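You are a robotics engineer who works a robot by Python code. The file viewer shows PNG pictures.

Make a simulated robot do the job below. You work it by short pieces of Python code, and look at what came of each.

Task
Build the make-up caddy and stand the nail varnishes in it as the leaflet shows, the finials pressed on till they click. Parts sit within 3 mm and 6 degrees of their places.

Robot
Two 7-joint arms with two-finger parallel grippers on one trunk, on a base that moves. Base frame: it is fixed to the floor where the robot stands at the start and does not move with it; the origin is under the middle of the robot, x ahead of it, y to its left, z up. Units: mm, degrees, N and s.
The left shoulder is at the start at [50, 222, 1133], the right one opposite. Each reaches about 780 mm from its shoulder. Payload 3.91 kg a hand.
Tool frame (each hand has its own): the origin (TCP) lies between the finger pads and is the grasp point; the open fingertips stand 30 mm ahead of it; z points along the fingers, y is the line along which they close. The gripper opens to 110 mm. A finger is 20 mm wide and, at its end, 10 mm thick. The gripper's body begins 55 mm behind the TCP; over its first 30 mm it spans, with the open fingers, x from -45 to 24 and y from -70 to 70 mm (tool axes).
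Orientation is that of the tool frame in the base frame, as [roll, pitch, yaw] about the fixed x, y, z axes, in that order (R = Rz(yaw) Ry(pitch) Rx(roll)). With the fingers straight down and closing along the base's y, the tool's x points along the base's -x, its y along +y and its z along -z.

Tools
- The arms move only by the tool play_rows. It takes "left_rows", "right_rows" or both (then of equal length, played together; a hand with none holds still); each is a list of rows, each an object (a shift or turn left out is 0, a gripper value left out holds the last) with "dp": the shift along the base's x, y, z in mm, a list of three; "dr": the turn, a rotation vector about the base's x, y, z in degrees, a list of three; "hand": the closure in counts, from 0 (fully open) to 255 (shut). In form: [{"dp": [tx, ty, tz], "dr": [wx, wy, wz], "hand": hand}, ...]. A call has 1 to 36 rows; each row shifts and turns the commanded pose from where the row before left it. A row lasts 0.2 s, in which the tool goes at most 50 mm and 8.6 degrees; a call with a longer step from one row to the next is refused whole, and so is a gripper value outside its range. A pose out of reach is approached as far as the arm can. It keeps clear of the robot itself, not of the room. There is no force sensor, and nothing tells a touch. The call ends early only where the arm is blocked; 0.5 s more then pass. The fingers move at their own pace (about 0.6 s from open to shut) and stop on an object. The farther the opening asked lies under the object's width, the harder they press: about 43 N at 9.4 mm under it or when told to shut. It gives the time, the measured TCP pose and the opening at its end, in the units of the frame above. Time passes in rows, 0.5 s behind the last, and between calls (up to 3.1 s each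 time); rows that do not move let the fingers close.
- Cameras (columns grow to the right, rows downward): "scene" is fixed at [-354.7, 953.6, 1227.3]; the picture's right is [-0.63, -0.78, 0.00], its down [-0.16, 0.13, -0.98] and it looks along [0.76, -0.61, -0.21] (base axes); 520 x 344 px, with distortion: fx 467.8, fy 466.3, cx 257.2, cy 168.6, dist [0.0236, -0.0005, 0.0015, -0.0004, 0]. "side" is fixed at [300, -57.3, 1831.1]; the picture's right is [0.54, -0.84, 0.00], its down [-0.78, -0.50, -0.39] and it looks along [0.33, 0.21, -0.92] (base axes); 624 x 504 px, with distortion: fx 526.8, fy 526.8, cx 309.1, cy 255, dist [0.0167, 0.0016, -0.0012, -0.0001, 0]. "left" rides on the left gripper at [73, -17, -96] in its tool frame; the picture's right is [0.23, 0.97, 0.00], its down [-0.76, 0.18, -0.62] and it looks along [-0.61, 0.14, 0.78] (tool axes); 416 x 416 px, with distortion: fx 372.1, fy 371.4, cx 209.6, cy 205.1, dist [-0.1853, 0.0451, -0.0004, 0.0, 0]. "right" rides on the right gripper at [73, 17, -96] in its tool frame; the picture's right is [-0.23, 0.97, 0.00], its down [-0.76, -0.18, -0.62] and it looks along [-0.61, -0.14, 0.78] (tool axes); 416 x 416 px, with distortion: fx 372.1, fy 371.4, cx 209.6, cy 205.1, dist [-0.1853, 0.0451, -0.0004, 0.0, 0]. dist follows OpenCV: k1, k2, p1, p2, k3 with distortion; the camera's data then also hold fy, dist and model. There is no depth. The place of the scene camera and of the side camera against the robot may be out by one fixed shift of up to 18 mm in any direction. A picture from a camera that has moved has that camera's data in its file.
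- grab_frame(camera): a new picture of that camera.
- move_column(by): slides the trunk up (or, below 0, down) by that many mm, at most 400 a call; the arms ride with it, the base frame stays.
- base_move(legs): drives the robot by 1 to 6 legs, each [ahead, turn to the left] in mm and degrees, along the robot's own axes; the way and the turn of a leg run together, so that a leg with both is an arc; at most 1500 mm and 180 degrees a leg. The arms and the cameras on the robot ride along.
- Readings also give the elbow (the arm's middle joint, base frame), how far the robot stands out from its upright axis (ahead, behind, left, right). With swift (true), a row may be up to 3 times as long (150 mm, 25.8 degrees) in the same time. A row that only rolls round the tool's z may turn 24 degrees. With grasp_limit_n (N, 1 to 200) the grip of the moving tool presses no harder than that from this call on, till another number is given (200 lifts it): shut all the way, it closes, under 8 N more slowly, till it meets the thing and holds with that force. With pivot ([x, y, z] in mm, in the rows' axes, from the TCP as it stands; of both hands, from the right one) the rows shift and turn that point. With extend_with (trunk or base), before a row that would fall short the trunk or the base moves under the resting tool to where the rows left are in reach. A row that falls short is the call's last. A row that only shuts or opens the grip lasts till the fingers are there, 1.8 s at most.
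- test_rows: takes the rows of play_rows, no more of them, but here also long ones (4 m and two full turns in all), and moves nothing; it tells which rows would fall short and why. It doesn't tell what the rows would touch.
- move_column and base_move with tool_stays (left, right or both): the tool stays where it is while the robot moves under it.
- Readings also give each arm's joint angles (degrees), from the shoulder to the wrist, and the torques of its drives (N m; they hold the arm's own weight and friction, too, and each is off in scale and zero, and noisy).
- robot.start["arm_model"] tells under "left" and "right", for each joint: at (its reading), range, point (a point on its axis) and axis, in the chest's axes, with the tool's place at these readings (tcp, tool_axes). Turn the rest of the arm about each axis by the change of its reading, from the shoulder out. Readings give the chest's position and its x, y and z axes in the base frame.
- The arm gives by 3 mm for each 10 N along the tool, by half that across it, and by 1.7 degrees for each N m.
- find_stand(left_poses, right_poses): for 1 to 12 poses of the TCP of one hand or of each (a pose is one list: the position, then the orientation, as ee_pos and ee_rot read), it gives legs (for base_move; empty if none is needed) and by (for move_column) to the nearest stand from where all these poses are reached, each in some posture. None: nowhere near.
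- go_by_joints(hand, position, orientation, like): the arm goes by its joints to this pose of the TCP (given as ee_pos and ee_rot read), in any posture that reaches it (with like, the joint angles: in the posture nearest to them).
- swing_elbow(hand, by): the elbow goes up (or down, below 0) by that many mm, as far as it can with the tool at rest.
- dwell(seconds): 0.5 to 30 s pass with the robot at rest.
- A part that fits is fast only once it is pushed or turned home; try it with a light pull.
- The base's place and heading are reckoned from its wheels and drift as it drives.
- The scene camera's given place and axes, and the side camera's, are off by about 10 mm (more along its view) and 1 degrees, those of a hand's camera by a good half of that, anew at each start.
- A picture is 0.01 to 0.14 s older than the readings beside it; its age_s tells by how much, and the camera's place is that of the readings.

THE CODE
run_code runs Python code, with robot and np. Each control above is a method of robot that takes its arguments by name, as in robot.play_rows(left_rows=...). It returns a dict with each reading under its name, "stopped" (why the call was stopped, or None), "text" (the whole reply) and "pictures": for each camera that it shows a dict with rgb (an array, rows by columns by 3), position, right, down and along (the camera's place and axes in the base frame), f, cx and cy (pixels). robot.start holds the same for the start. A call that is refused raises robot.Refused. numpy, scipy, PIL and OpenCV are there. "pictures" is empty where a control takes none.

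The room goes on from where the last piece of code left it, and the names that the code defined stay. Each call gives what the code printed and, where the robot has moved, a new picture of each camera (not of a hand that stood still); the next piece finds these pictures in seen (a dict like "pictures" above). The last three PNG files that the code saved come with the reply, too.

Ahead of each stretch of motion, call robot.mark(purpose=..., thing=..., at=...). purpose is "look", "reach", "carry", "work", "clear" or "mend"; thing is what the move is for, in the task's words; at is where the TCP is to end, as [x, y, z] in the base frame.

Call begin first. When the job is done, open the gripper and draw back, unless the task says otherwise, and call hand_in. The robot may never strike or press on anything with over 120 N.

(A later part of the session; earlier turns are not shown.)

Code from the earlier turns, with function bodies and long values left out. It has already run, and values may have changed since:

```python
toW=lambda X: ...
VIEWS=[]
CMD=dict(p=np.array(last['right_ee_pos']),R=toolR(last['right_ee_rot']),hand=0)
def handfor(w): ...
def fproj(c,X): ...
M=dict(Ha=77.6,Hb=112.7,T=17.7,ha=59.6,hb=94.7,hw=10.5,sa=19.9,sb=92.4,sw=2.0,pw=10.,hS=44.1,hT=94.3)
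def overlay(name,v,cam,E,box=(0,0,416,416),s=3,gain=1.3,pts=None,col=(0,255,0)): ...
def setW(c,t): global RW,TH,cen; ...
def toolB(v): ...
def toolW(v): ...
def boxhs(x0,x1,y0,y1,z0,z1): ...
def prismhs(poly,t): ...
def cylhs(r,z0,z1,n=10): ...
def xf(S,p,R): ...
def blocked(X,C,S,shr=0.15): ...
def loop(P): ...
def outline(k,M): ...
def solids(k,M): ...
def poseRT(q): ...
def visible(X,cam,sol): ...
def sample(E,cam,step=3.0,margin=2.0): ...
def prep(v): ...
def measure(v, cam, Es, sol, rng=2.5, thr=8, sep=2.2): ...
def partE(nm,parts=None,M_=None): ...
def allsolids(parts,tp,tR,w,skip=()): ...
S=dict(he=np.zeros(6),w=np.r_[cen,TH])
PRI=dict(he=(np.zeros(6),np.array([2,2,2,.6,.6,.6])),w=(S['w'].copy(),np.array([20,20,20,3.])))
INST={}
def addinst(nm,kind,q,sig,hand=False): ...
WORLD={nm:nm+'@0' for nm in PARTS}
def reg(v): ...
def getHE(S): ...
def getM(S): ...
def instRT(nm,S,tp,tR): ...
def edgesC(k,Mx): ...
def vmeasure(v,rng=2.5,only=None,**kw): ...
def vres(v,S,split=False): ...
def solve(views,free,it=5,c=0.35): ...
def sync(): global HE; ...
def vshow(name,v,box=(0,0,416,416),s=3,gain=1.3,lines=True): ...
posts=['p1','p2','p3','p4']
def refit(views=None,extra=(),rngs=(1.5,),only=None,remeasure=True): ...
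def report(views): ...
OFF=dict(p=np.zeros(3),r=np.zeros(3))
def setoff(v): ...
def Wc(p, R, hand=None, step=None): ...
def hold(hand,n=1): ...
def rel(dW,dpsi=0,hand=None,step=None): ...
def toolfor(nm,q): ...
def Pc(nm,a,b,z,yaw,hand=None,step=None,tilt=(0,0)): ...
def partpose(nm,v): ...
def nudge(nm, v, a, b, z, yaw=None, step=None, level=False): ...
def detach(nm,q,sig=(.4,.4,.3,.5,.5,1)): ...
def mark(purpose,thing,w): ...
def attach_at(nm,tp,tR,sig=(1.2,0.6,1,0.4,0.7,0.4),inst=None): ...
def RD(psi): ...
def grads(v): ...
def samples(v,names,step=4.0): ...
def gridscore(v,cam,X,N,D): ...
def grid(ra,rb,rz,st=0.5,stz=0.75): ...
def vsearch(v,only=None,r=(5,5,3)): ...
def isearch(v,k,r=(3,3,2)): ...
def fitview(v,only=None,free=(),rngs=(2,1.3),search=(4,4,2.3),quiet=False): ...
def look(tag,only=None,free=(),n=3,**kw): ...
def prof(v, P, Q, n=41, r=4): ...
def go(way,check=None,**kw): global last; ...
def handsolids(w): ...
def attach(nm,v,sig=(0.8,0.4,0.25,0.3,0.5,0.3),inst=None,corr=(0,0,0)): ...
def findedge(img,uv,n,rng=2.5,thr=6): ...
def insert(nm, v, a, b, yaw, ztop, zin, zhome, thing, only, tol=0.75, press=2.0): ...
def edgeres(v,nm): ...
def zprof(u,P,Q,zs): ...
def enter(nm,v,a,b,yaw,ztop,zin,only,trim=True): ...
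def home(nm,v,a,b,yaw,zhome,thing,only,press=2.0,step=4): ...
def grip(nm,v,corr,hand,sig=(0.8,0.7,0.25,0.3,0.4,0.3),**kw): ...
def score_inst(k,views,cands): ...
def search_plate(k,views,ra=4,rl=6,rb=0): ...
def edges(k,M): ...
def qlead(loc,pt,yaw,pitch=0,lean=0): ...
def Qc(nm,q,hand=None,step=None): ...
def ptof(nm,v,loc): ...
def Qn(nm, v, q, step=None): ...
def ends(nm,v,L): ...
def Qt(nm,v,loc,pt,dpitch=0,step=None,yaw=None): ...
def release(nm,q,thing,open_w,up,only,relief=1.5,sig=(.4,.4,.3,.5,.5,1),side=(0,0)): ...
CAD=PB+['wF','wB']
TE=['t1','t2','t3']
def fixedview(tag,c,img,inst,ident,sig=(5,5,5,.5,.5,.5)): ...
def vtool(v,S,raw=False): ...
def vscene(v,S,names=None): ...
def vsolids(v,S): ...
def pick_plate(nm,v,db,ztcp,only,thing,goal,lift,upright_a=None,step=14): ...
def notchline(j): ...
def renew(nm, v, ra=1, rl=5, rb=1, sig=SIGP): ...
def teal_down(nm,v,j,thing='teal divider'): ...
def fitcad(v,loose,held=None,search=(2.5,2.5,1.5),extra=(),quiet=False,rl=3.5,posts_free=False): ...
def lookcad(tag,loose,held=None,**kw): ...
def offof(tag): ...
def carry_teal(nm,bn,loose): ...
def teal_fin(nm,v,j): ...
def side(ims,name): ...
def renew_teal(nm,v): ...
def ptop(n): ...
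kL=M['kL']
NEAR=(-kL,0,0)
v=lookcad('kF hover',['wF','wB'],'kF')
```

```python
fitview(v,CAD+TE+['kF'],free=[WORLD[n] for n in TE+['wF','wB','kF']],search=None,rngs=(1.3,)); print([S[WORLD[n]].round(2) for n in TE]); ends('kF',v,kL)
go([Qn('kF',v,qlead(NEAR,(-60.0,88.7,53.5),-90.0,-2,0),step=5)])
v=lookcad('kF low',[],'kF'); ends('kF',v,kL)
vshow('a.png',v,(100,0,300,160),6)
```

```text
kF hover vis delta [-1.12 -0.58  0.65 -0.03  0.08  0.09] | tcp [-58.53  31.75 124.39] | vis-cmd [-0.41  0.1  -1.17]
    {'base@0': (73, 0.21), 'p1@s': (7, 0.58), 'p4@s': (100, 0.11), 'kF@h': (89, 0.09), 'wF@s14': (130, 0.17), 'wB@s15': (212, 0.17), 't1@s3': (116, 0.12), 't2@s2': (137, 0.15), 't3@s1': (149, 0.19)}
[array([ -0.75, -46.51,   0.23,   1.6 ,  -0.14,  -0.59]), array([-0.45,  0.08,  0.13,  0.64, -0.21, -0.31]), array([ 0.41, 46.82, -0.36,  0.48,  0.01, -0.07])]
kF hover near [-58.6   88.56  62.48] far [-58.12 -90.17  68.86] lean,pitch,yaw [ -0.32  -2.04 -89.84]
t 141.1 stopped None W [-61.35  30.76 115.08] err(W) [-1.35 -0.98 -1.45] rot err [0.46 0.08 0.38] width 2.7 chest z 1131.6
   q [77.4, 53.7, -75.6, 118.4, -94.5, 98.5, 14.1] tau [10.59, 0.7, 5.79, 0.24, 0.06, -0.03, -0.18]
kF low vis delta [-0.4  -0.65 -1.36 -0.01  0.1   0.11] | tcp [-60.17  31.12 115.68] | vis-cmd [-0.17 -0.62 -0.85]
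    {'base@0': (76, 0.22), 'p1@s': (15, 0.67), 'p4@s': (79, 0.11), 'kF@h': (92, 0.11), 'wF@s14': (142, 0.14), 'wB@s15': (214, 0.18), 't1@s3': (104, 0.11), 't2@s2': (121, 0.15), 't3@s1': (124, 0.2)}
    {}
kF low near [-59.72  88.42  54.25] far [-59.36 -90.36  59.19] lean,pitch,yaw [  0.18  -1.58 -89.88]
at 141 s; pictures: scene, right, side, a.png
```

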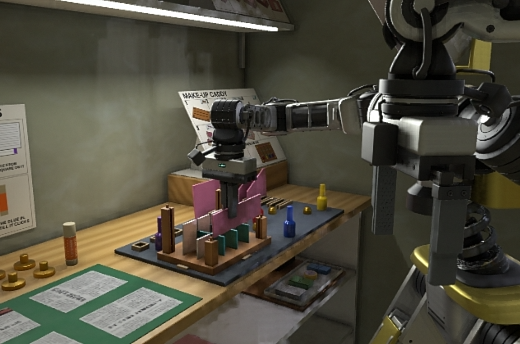

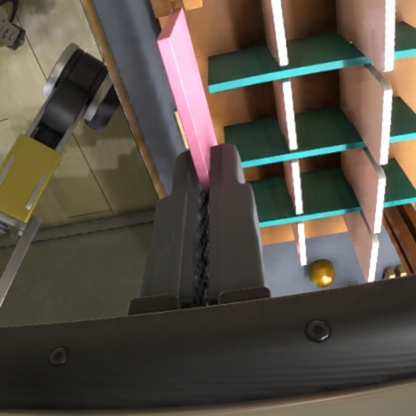

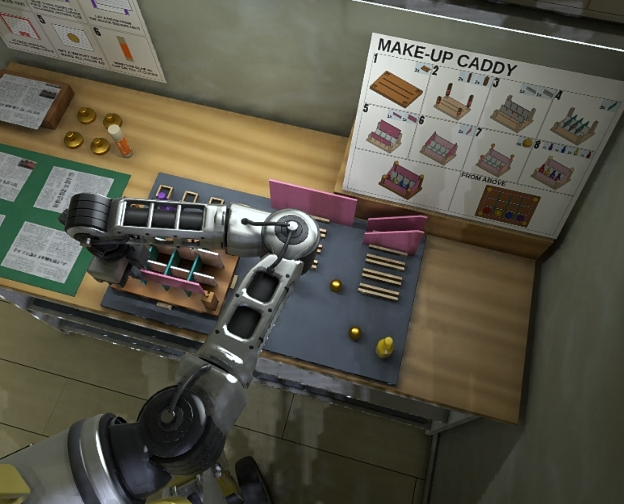

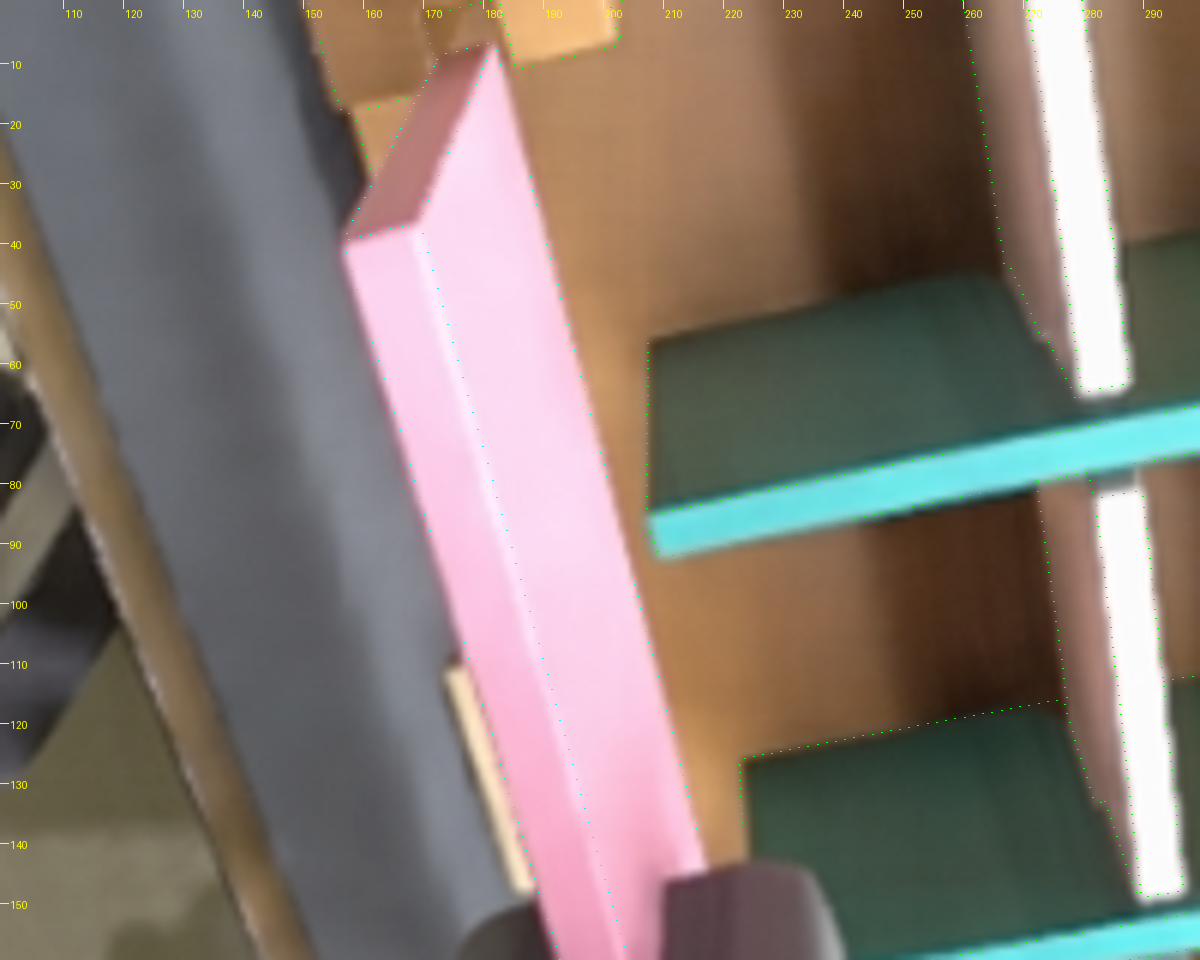

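```python
side([vshow(None,v,(150,0,210,40),12),vshow(None,v,(150,0,210,40),12,lines=False)],'a.png')
```

```text
at 141 s; pictures: a.png
```

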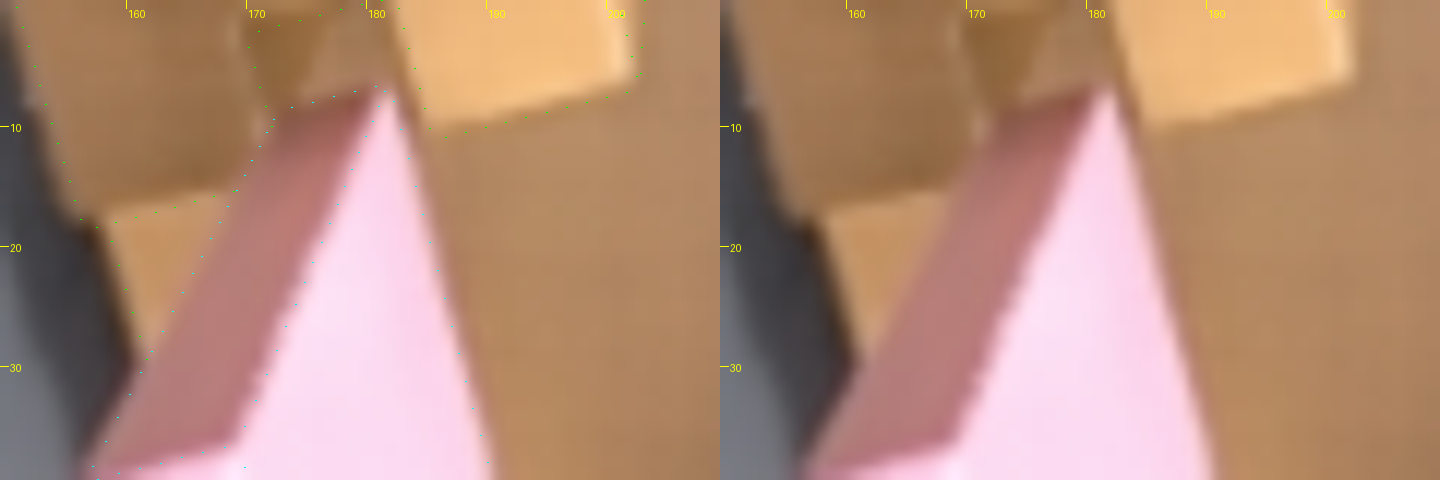

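```python
go([Qn('kF',v,qlead(NEAR,(-60.0,89.0,50.0),-90.0,-1.8,0.1),step=2.3),Qn('kF',v,qlead(NEAR,(-60.05,89.8,47.3),-90.0,-1.8,0.1),step=3)])
v=lookcad('kF corner',['p1'],'kF'); ends('kF',v,kL); print(ptop('p1'))
vshow('a.png',v,(100,0,300,160),6)
```

```text
t 142.1 stopped None W [-60.46  32.14 109.48] err(W) [-0.09 -1.21 -0.32] rot err [ 0.18 -0.5   0.02] width 2.7 chest z 1131.6
   q [76.8, 53.1, -76.2, 118.3, -95.4, 98.4, 15.0] tau [10.38, 0.21, 5.7, 0.69, 0.02, -0.05, -0.15]
kF corner vis delta [-0.35 -0.05  0.95 -0.03  0.04  0.02] | tcp [-61.42  32.48 109.69] | vis-cmd [-1.06 -0.88 -0.1 ]
    {'base@0': (73, 0.15), 'p1@s1': (17, 0.18), 'p4@s': (58, 0.09), 'kF@h': (93, 0.12), 'wF@s14': (150, 0.14), 'wB@s15': (208, 0.17), 't1@s3': (102, 0.12), 't2@s2': (114, 0.14), 't3@s1': (122, 0.2)}
    {'p1': [-60.12, 95.49, -10.29, 0.05, 0.34, 90.27]}
kF corner near [-60.22  89.28  47.83] far [-61.33 -89.45  54.16] lean,pitch,yaw [  0.45  -2.03 -90.35]
[-60.07  95.85  50.92]
at 142 s; pictures: scene, right, side, a.png
```

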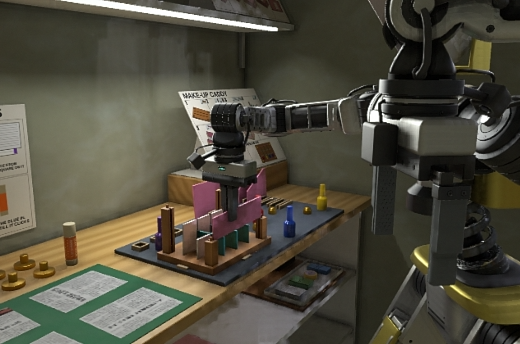

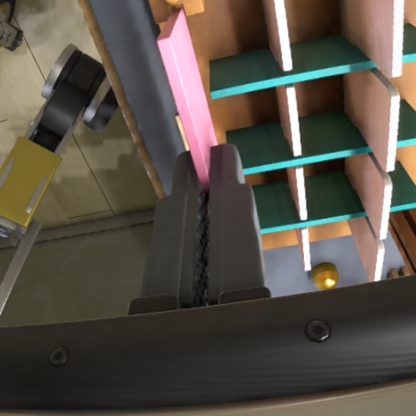

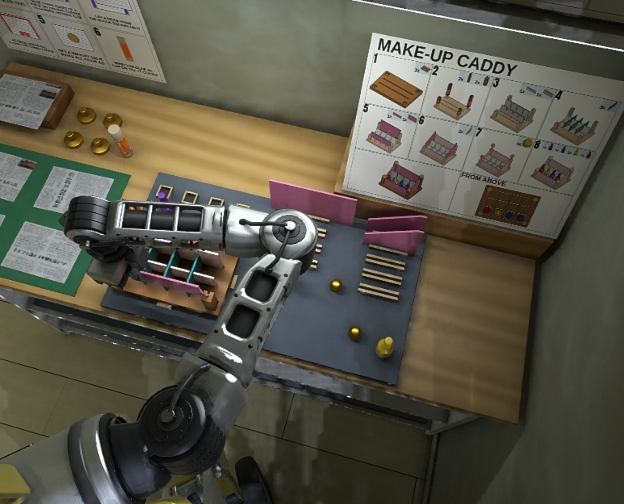

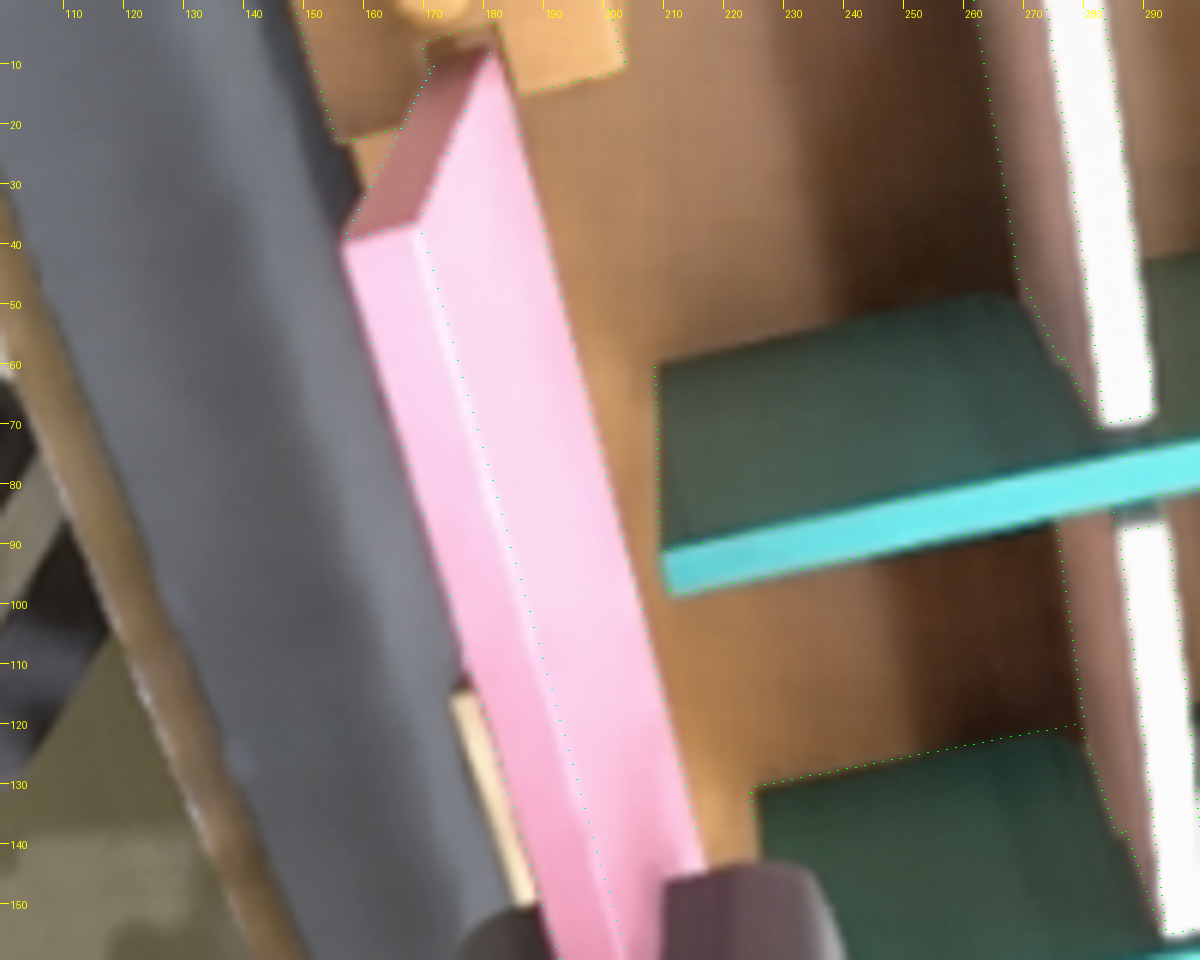

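```python
go([Qn('kF',v,qlead(NEAR,(-60.15,90.0,47.3),-90.08,-1.8,0.3),step=3)])
v=lookcad('kF aim',['p1'],'kF'); ends('kF',v,kL); print(ptop('p1'))
```

```text
t 142.8 stopped None W [-60.21  31.95 109.98] err(W) [-0.35 -1.86  0.94] rot err [ 0.05 -0.05  0.03] width 2.7 chest z 1131.6
   q [76.7, 53.2, -76.1, 118.0, -95.1, 98.2, 14.2] tau [11.1, -0.32, 5.9, 0.41, -0.01, 0.05, -0.06]
kF aim vis delta [0.48 0.66 0.21 0.   0.03 0.04] | tcp [-60.51  32.54 109.57] | vis-cmd [-0.65 -1.27  0.53]
    {'base@0': (74, 0.12), 'p1@s2': (17, 0.16), 'p4@s': (65, 0.1), 'kF@h': (92, 0.12), 'wF@s14': (148, 0.18), 'wB@s15': (211, 0.19), 't1@s3': (104, 0.12), 't2@s2': (113, 0.13), 't3@s1': (124, 0.19)}
    {'p1': [-60.12, 95.49, -10.29, 0.07, 0.34, 90.21]}
kF aim near [-60.18  89.5   47.82] far [-60.12 -89.25  53.77] lean,pitch,yaw [ -0.02  -1.91 -89.98]
[-60.05  95.85  50.92]
at 143 s; pictures: scene, side
```

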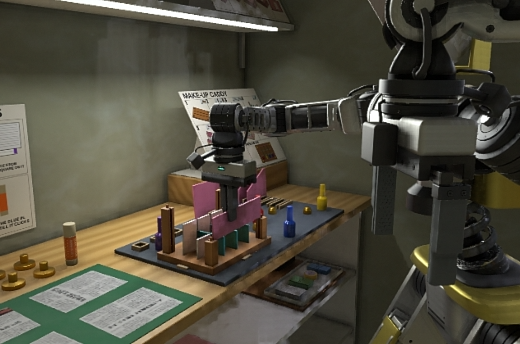

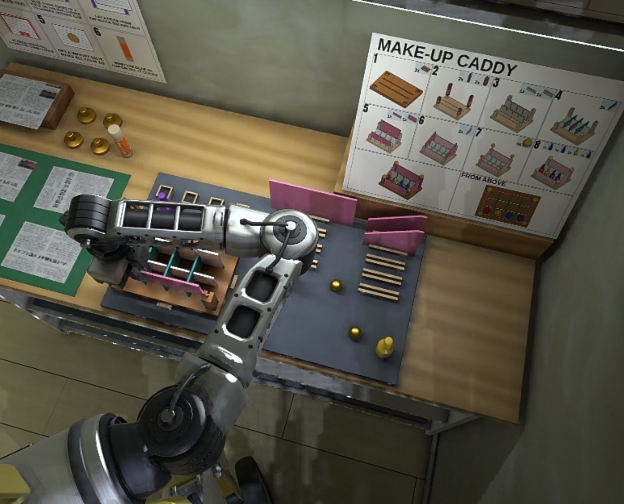

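```python
go([Qn('kF',v,qlead(NEAR,(-60.18,90.1,46.6),-89.98,0,0),step=2)],wmax=0.7)
v=lookcad('kF level',['p1'],'kF'); ends('kF',v,kL); print(ptop('p1'), S['kF@h'])
vshow('a.png',v,(0,0,416,320),3)
```

```text
t 143.8 stopped None W [-59.83  31.82 105.18] err(W) [ 0.05 -0.57 -0.71] rot err [-0.16 -0.24  0.03] width 2.7 chest z 1131.6
   q [75.8, 54.5, -75.9, 119.2, -96.2, 96.1, 14.1] tau [10.64, 0.42, 6.19, 0.53, 0.13, -0.02, -0.14]
kF level vis delta [-0.32  0.57 -0.87 -0.    0.04  0.09] | tcp [-61.28  31.69 105.63] | vis-cmd [-1.4  -0.7  -0.26]
    {'base@0': (76, 0.19), 'p1@s3': (19, 0.18), 'p4@s': (42, 0.16), 'kF@h': (94, 0.11), 'wF@s14': (154, 0.13), 'wB@s15': (203, 0.18), 't1@s3': (99, 0.1), 't2@s2': (106, 0.16), 't3@s1': (119, 0.21)}
    {'p1': [-60.17, 95.5, -10.28, -0.17, 0.38, 90.04]}
kF level near [-60.79  90.52  45.65] far [-60.83 -88.33  46.11] lean,pitch,yaw [  0.1   -0.15 -90.02]
[-60.36  95.9   50.92] [ -30.61    0.34   59.75 -180.03    0.16 -179.99]
at 144 s; pictures: scene, right, side, a.png
```

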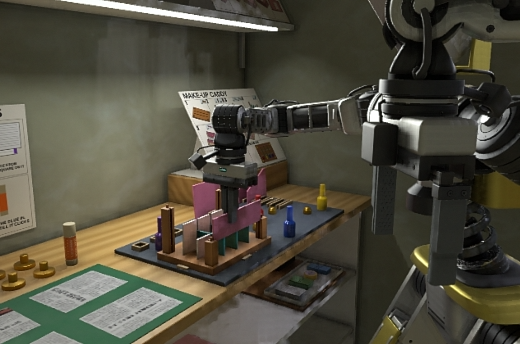

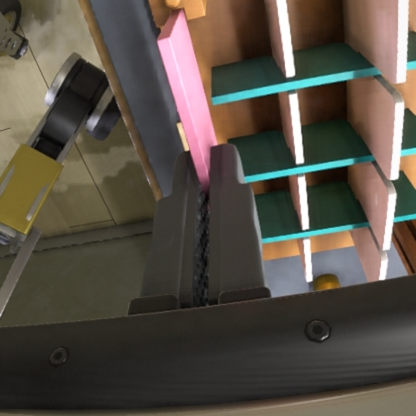

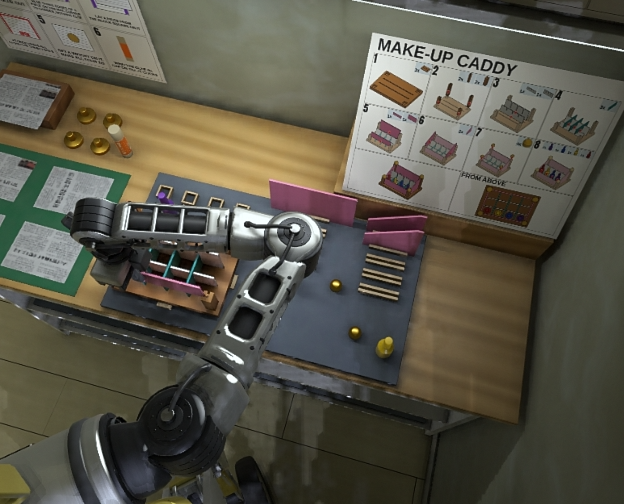

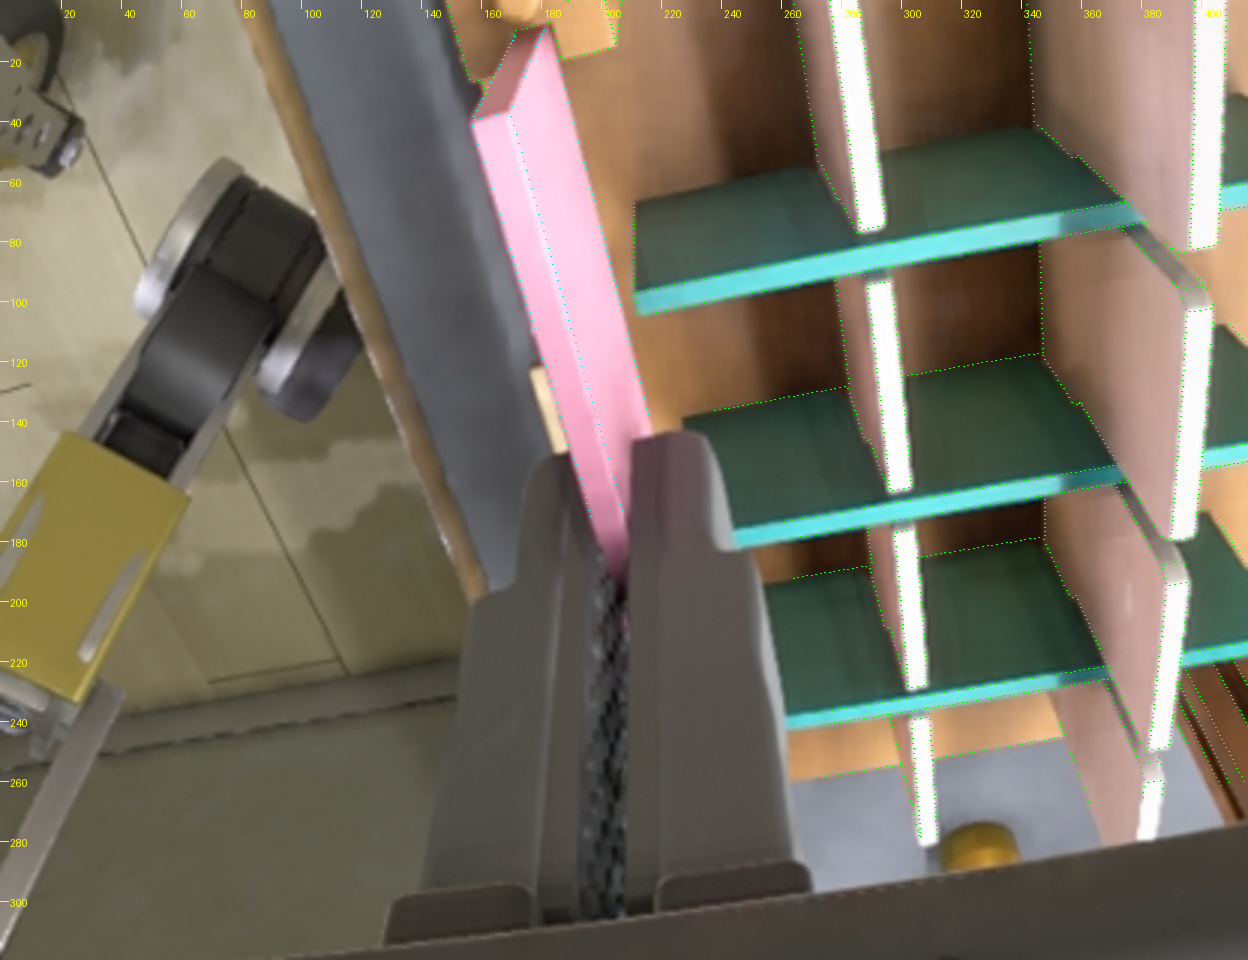

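```python
go([Qn('kF',v,[-60.6,0.6,38,0,0,-90.0],step=2.7)])
v=lookcad('kF past',['p1'],'kF'); q=ends('kF',v,kL)
if q[2]<39.6 and abs(q[4])<0.7:
    setoff(v); mark('work','front wall',toolfor('kF',[-60.2,0.3,0,0,0,-90])[0])
    go([Qn('kF',v,[-60.3,0.4,4,0,0,-90.0],step=7),Qn('kF',v,[-60.3,0.3,-1.5,0,0,-90.0],step=3)])
    v=lookcad('kF home',['p1'],'kF'); q=ends('kF',v,kL)
vshow('a.png',v,(0,0,416,320),3)
```

```text
t 144.7 stopped None W [-60.53  30.37  97.98] err(W) [-0.96 -1.37 -0.11] rot err [ 0.2  -0.24  0.01] width 2.7 chest z 1131.6
   q [74.8, 54.9, -76.2, 119.2, -97.1, 94.8, 13.6] tau [10.29, -0.15, 6.51, 0.7, 0.04, -0.1, -0.14]
kF past vis delta [ 0.05 -0.12  0.46 -0.08  0.02  0.05] | tcp [-60.92  31.42  98.  ] | vis-cmd [-1.35 -0.33 -0.09]
    {'base@0': (78, 0.18), 'p1@s4': (21, 0.2), 'p4@s': (25, 0.2), 'kF@h': (88, 0.1), 'wF@s14': (155, 0.12), 'wB@s15': (178, 0.16), 't1@s3': (92, 0.1), 't2@s2': (102, 0.14), 't3@s1': (122, 0.21)}
    {'p1': [-60.18, 95.5, -10.28, -0.05, 0.35, 89.95]}
kF past near [-60.73  90.7   38.48] far [-60.68 -88.15  37.55] lean,pitch,yaw [ -0.16   0.3  -89.98]
t 146.3 stopped None W [-59.99  30.72  59.78] err(W) [-0.67 -0.36  1.36] rot err [ 0.19 -0.18  0.03] width 2.7 chest z 1130.1
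   q [72.8, 54.9, -81.0, 118.3, -101.3, 89.9, 13.4] tau [9.26, 0.13, 5.23, 1.31, 0.07, -0.25, -0.09]
kF home vis delta [ 0.3   1.21 -0.04 -0.09 -0.05  0.05] | tcp [-60.84  30.58  59.43] | vis-cmd [-1.51 -0.5   1.01]
    {'base@0': (77, 0.26), 'p1@s5': (60, 0.08), 'kF@h': (46, 0.08), 'wF@s14': (166, 0.11), 'wB@s15': (31, 0.24), 't1@s3': (15, 0.38), 't2@s2': (106, 0.11), 't3@s1': (145, 0.2)}
    {'p1': [-60.24, 95.54, -10.29, 0.26, 0.33, 89.9]}
kF home near [-60.13  89.74  -0.5 ] far [-60.35 -89.11  -0.29] lean,pitch,yaw [  0.32  -0.07 -90.07]
at 146 s; pictures: scene, right, side, a.png
```

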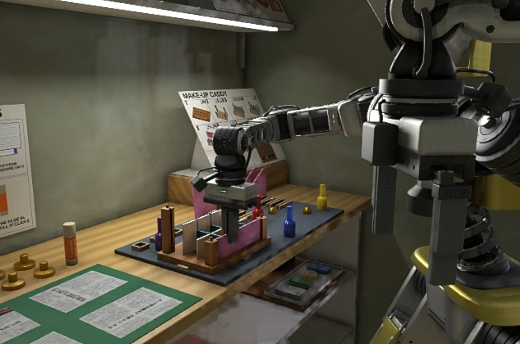

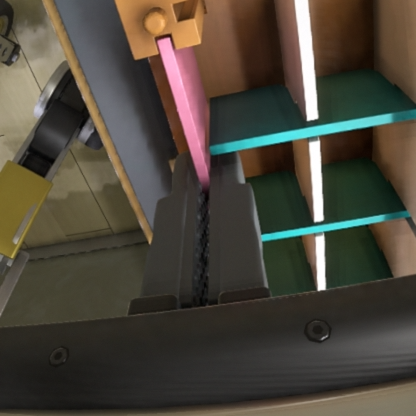

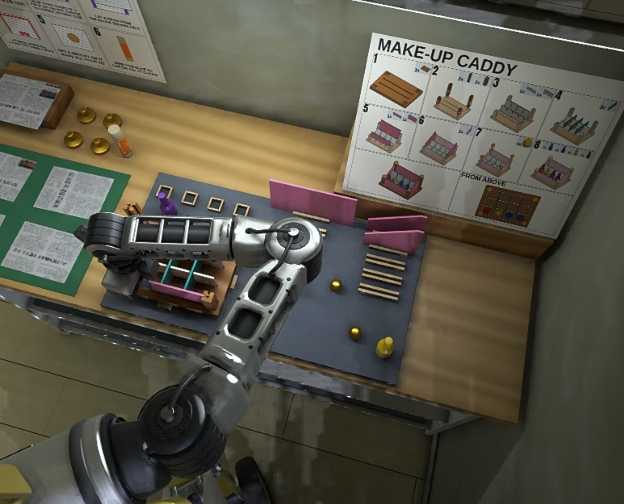

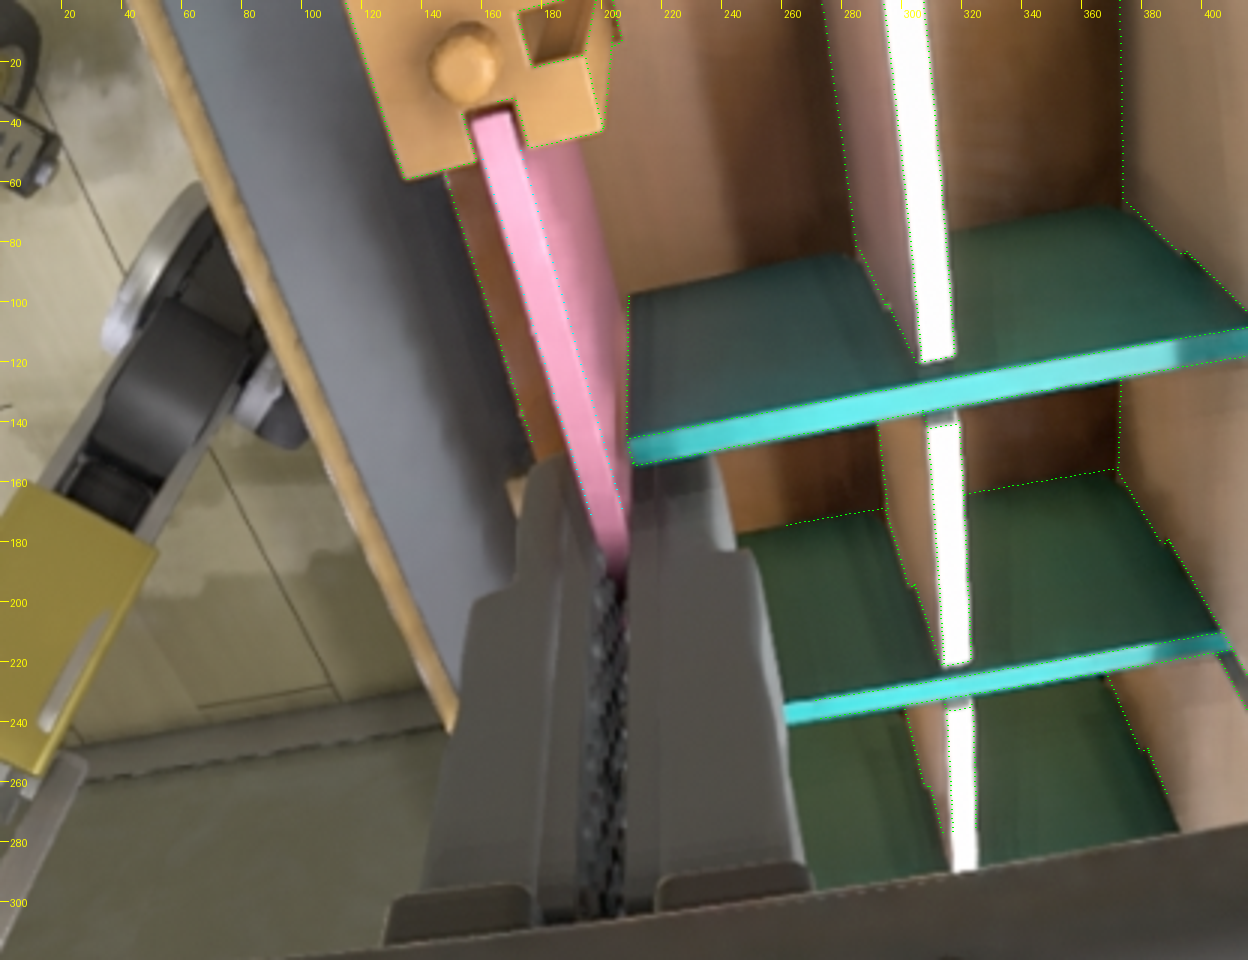

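```python
mark('clear','front wall',toW(CMD['p'])+[0,0,58])
go([rel([0,0,1]),rel([0,0,1],hand=handfor(16)),rel([0,0,58],step=29)])
k=detach('kF',[-60.2,0.3,0,0.1,0,-90],sig=(.6,.6,.6,.6,.3,.3))
v=lookcad('kF left',['p1'],'kF'); print(S[k])
vshow('a.png',v,(0,0,416,320),3)
```

```text
t 147.8 stopped None W [-60.75  31.93 116.98] err(W) [-1.42  0.85  0.56] rot err [ 0.29 -0.28  0.03] width 15.7 chest z 1130.0
   q [78.6, 54.9, -76.3, 119.6, -93.9, 96.7, 14.3] tau [10.74, -0.14, 6.05, 0.61, 0.23, 0.08, -0.16]
kF left vis delta [ 0.43 -0.03  0.47 -0.08 -0.09  0.13] | tcp [-61.28  30.75 116.45] | vis-cmd [-1.96 -0.33  0.03]
    {'base@0': (139, 0.3), 'p1@s6': (16, 0.06), 'p4@s': (69, 0.12), 'kF@s': (94, 0.08), 'wF@s14': (142, 0.12), 'wB@s15': (213, 0.19), 't1@s3': (82, 0.16), 't2@s2': (106, 0.16), 't3@s1': (119, 0.22)}
    {'p1': [-60.25, 95.52, -10.29, 0.23, 0.16, 89.98]}
[-60.35   0.3    0.01  -0.23   0.   -89.96]
at 148 s; pictures: scene, right, side, a.png
```

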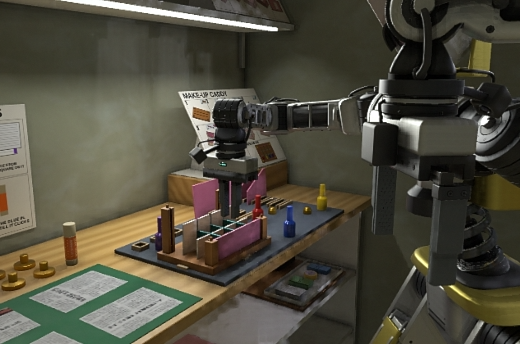

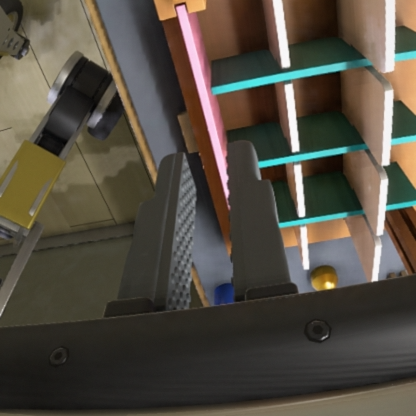

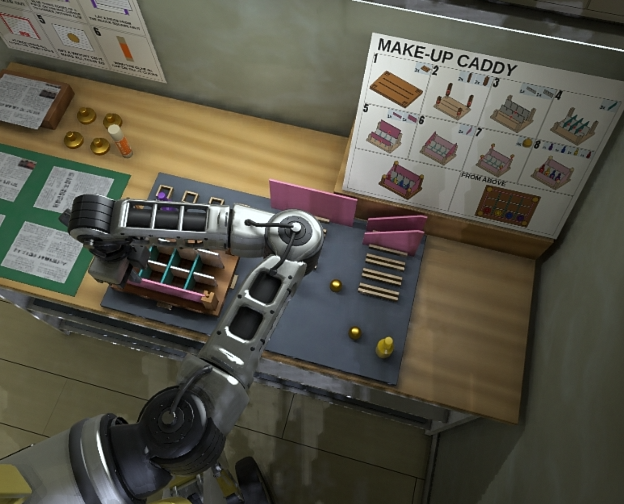

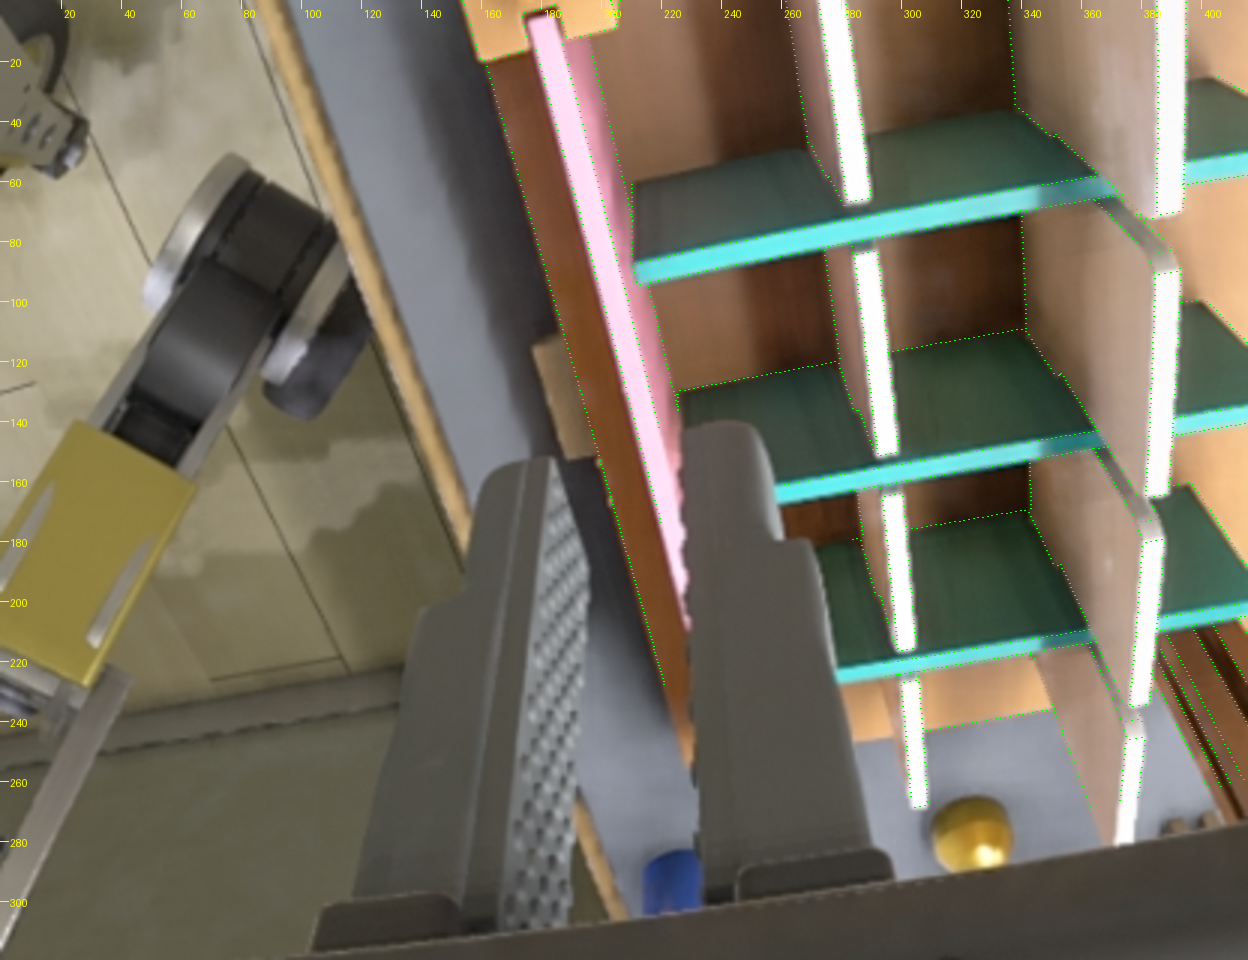

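```python
offof('over wB'); print(S['kB@0'])
mark('reach','back wall',[185,-185.5,90])
go([Wc([5,-25,152],-90,hand=handfor(22),step=47),Wc([160,-163,152],-90,step=45),Wc([187,-184,134],-90,step=30),Wc([188.5,-185.5,122],-90,step=14)])
v=look('over kB',only=['kB','s1','s2'])
vshow('a.png',v,(0,0,416,320),3)
```

```text
[ 185.18 -230.44  -15.75   -4.01    0.07  -89.94]
t 150.2 stopped None W [ 187.46 -187.01  121.88] err(W) [-1.11 -1.78 -0.28] rot err [ 0.1  -0.18 -0.05] width 21.6 chest z 1134.0
   q [76.4, 76.0, -71.7, 75.5, -94.5, 93.8, -50.6] tau [8.95, 2.07, 5.94, 0.19, 0.06, -0.12, -0.08]
over kB vis delta [-1.25 -0.1   0.2  -0.   -0.01  0.03] | tcp [ 185.65 -186.3   122.94] | vis-cmd [-2.92 -1.07  0.77]
    {'kB@0': (54, 0.23), 's1@0': (16, 1.41)}
at 150 s; pictures: scene, right, side, a.png
```

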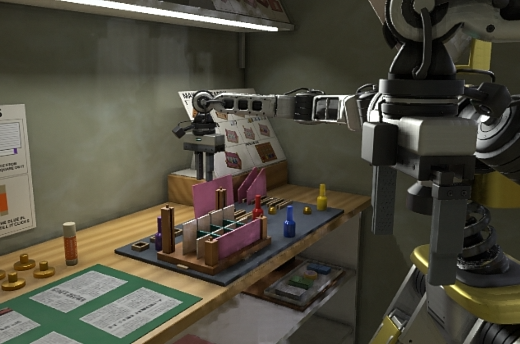

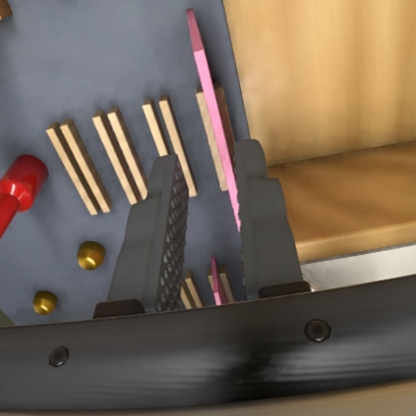

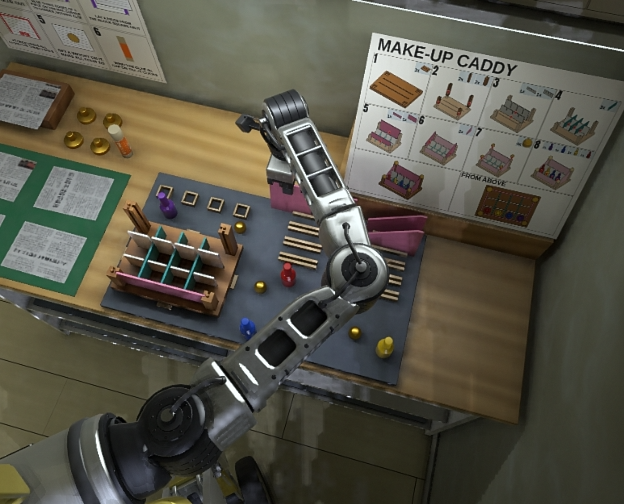

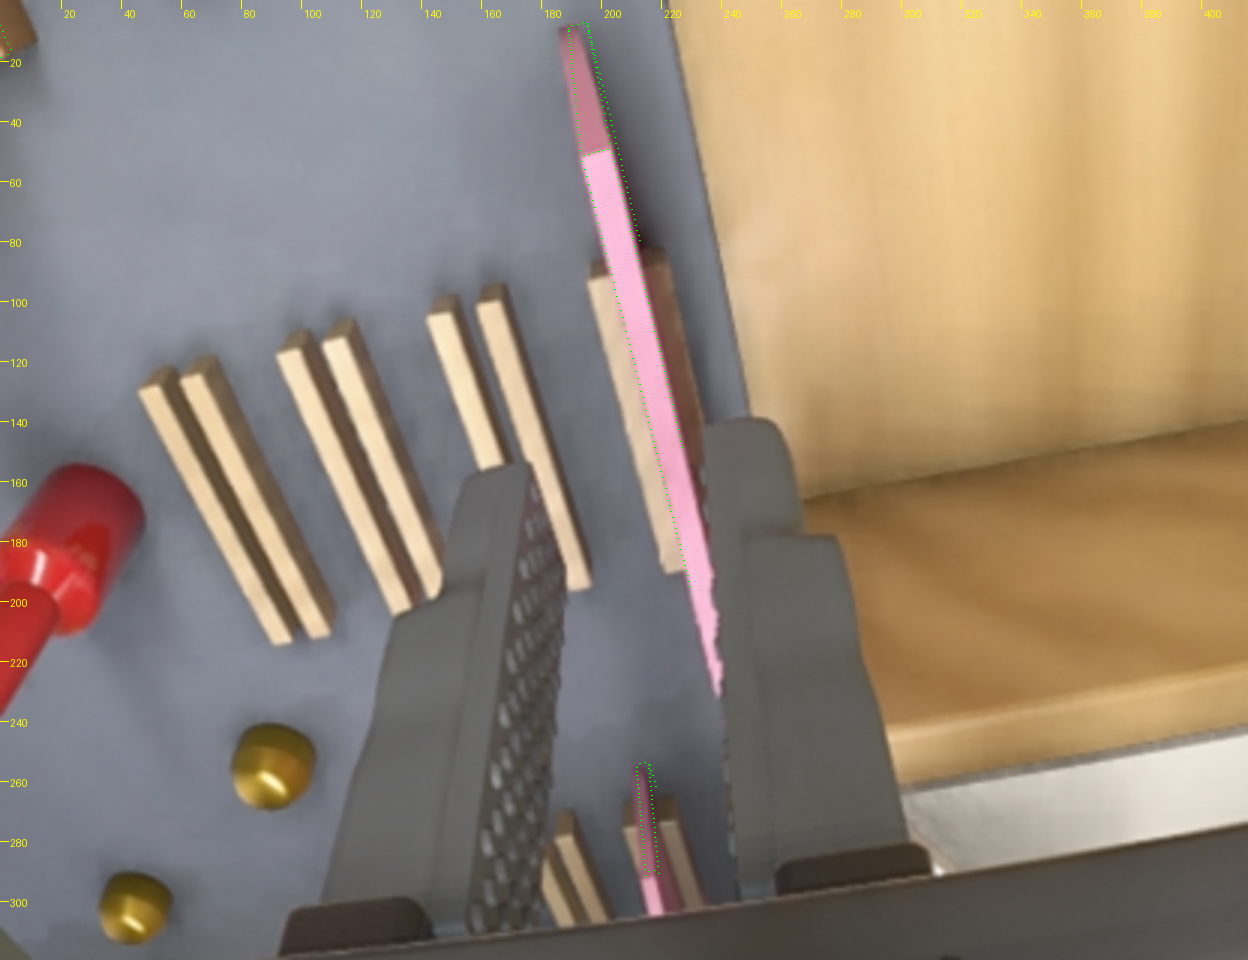

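```python
print(PRI['kB@0'], PRI[v['id']])
S[v['id']][:]=[1.0,0,0.2,0,0,0]
vmeasure(v,2.0,['s1','base']); solve([v],[v['id']]); print(S[v['id']])
k=renew('kB',v,ra=1.5,rl=2,rb=1,sig=(.6,.8,.2,2,.1,.3)); print(S[k])
fitview(v,['kB','s1','base'],free=[k],search=None,rngs=(1.6,1.3)); print(S[k])
vshow('a.png',v,(0,0,416,320),3)
```

```text
(array([ 185.3, -229. ,  -15.8,   -4. ,    0. ,  -90. ]), array([2. , 2. , 0.2, 3. , 0.1, 0.7])) (array([0., 0., 0., 0., 0., 0.]), array([0.9, 0.9, 0.9, 0.1, 0.1, 0.1]))
[ 0.13 -0.02 -0.01 -0.   -0.    0.  ]
[ 184.68 -230.44  -15.75   -5.26    0.07  -89.94]
over kB vis delta [ 0.23 -0.01  0.05 -0.01 -0.01 -0.02] | tcp [ 187.13 -186.21  122.78] | vis-cmd [-1.43 -0.98  0.62]
    {'kB@s1': (71, 0.18), 's1@0': (17, 0.16)}
[ 184.95 -230.39  -15.75   -5.14    0.07  -89.81]
at 150 s; pictures: a.png
```

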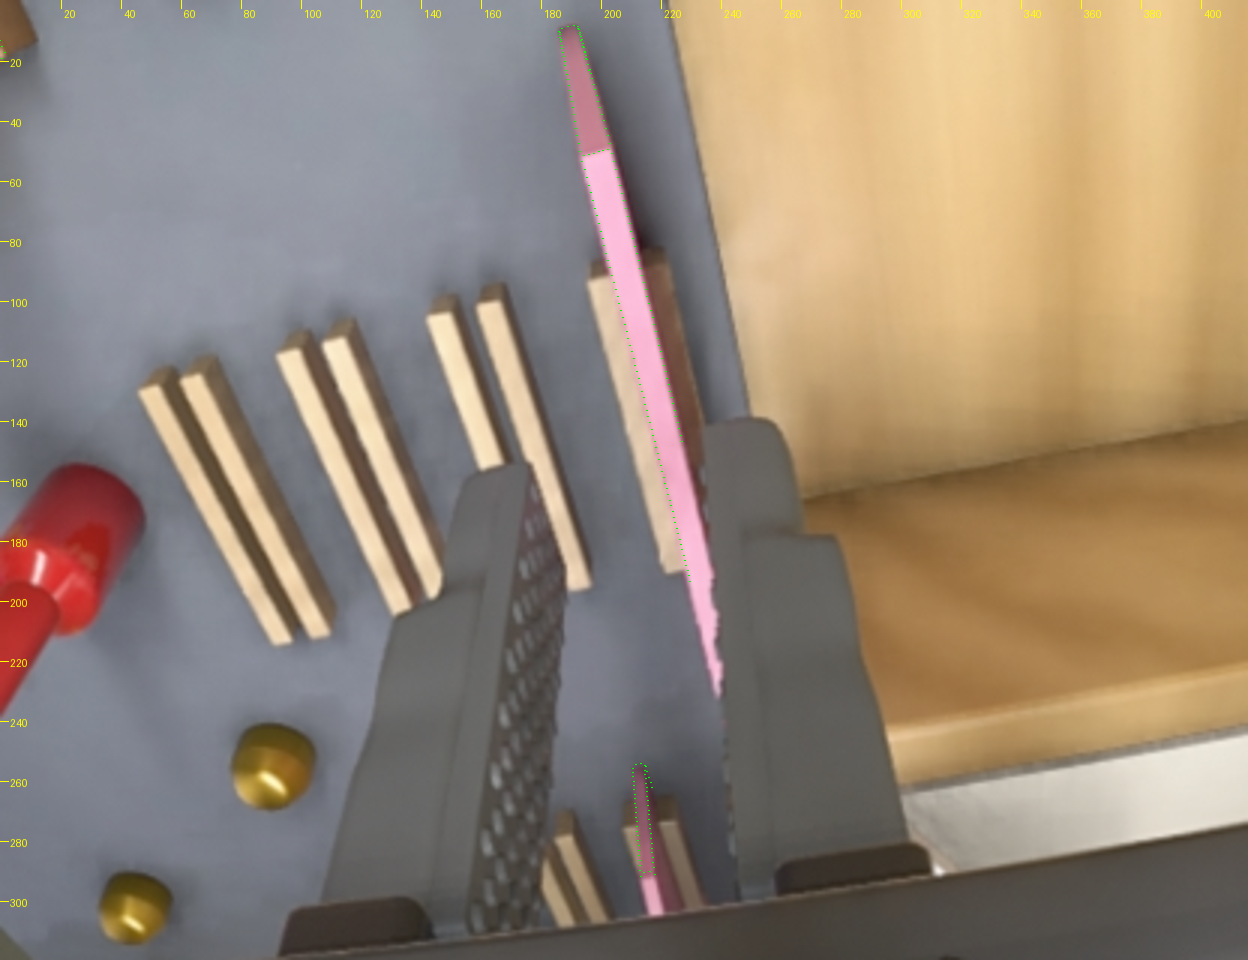

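```python
v=pick_plate('kB',v,45,89,['kB','s1','s2'],'back wall',[60,45,105],[[-8,3,70],[-40,30,130]],upright_a=185.3)
vshow('a.png',v,(0,0,416,320),3)
```

```text
t 151.3 stopped None W [ 188.39 -184.89   88.88] err(W) [-1.35 -0.48  0.5 ] rot err [ 0.15 -0.4  -0.01] width 21.6 chest z 1134.0
   q [72.5, 75.3, -73.0, 74.5, -94.4, 88.6, -50.7] tau [9.01, 2.89, 6.5, -0.2, 0.16, -0.13, -0.1]
at kB vis delta [ 0.39 -0.42  0.34  0.01 -0.01  0.01] | tcp [ 189.25 -184.06   88.71] | vis-cmd [-0.48  0.35  0.34]
    {'kB@s1': (107, 0.18), 's1@0': (2, 0.64)}
t 152.0 stopped None W [ 184.27 -185.5    89.28] err(W) [-1.11 -1.09  0.9 ] rot err [-0.15  0.1  -0.01] width 2.8 chest z 1134.0
   q [72.4, 75.5, -73.0, 75.1, -94.2, 89.0, -50.3] tau [9.53, 2.86, 6.38, 0.53, 0.23, -0.05, -0.05]
seen in hand [ -46.4    -0.1   104.44  179.76    0.03 -179.93]
t 153.5 stopped None W [ 144.08 -155.24  219.18] err(W) [-1.31 -0.83  0.8 ] rot err [-0.05 -0.1  -0.11] width 2.8 chest z 1133.9
   q [85.2, 75.1, -64.7, 85.2, -93.2, 110.5, -40.1] tau [9.66, -0.74, 6.47, 0.38, 0.17, 0.01, -0.03]
kB lifted vis delta [ 0.55  0.02  0.04 -0.   -0.02  0.02] | tcp [ 143.62 -154.13  219.06] | vis-cmd [-1.76  0.28  0.69]
    {'kB@h': (99, 0.13), 's2@0': (49, 0.13)}
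[ -45.8     0.38  104.44  180.04   -0.02 -180.11]
at 153 s; pictures: scene, right, side, a.png
```

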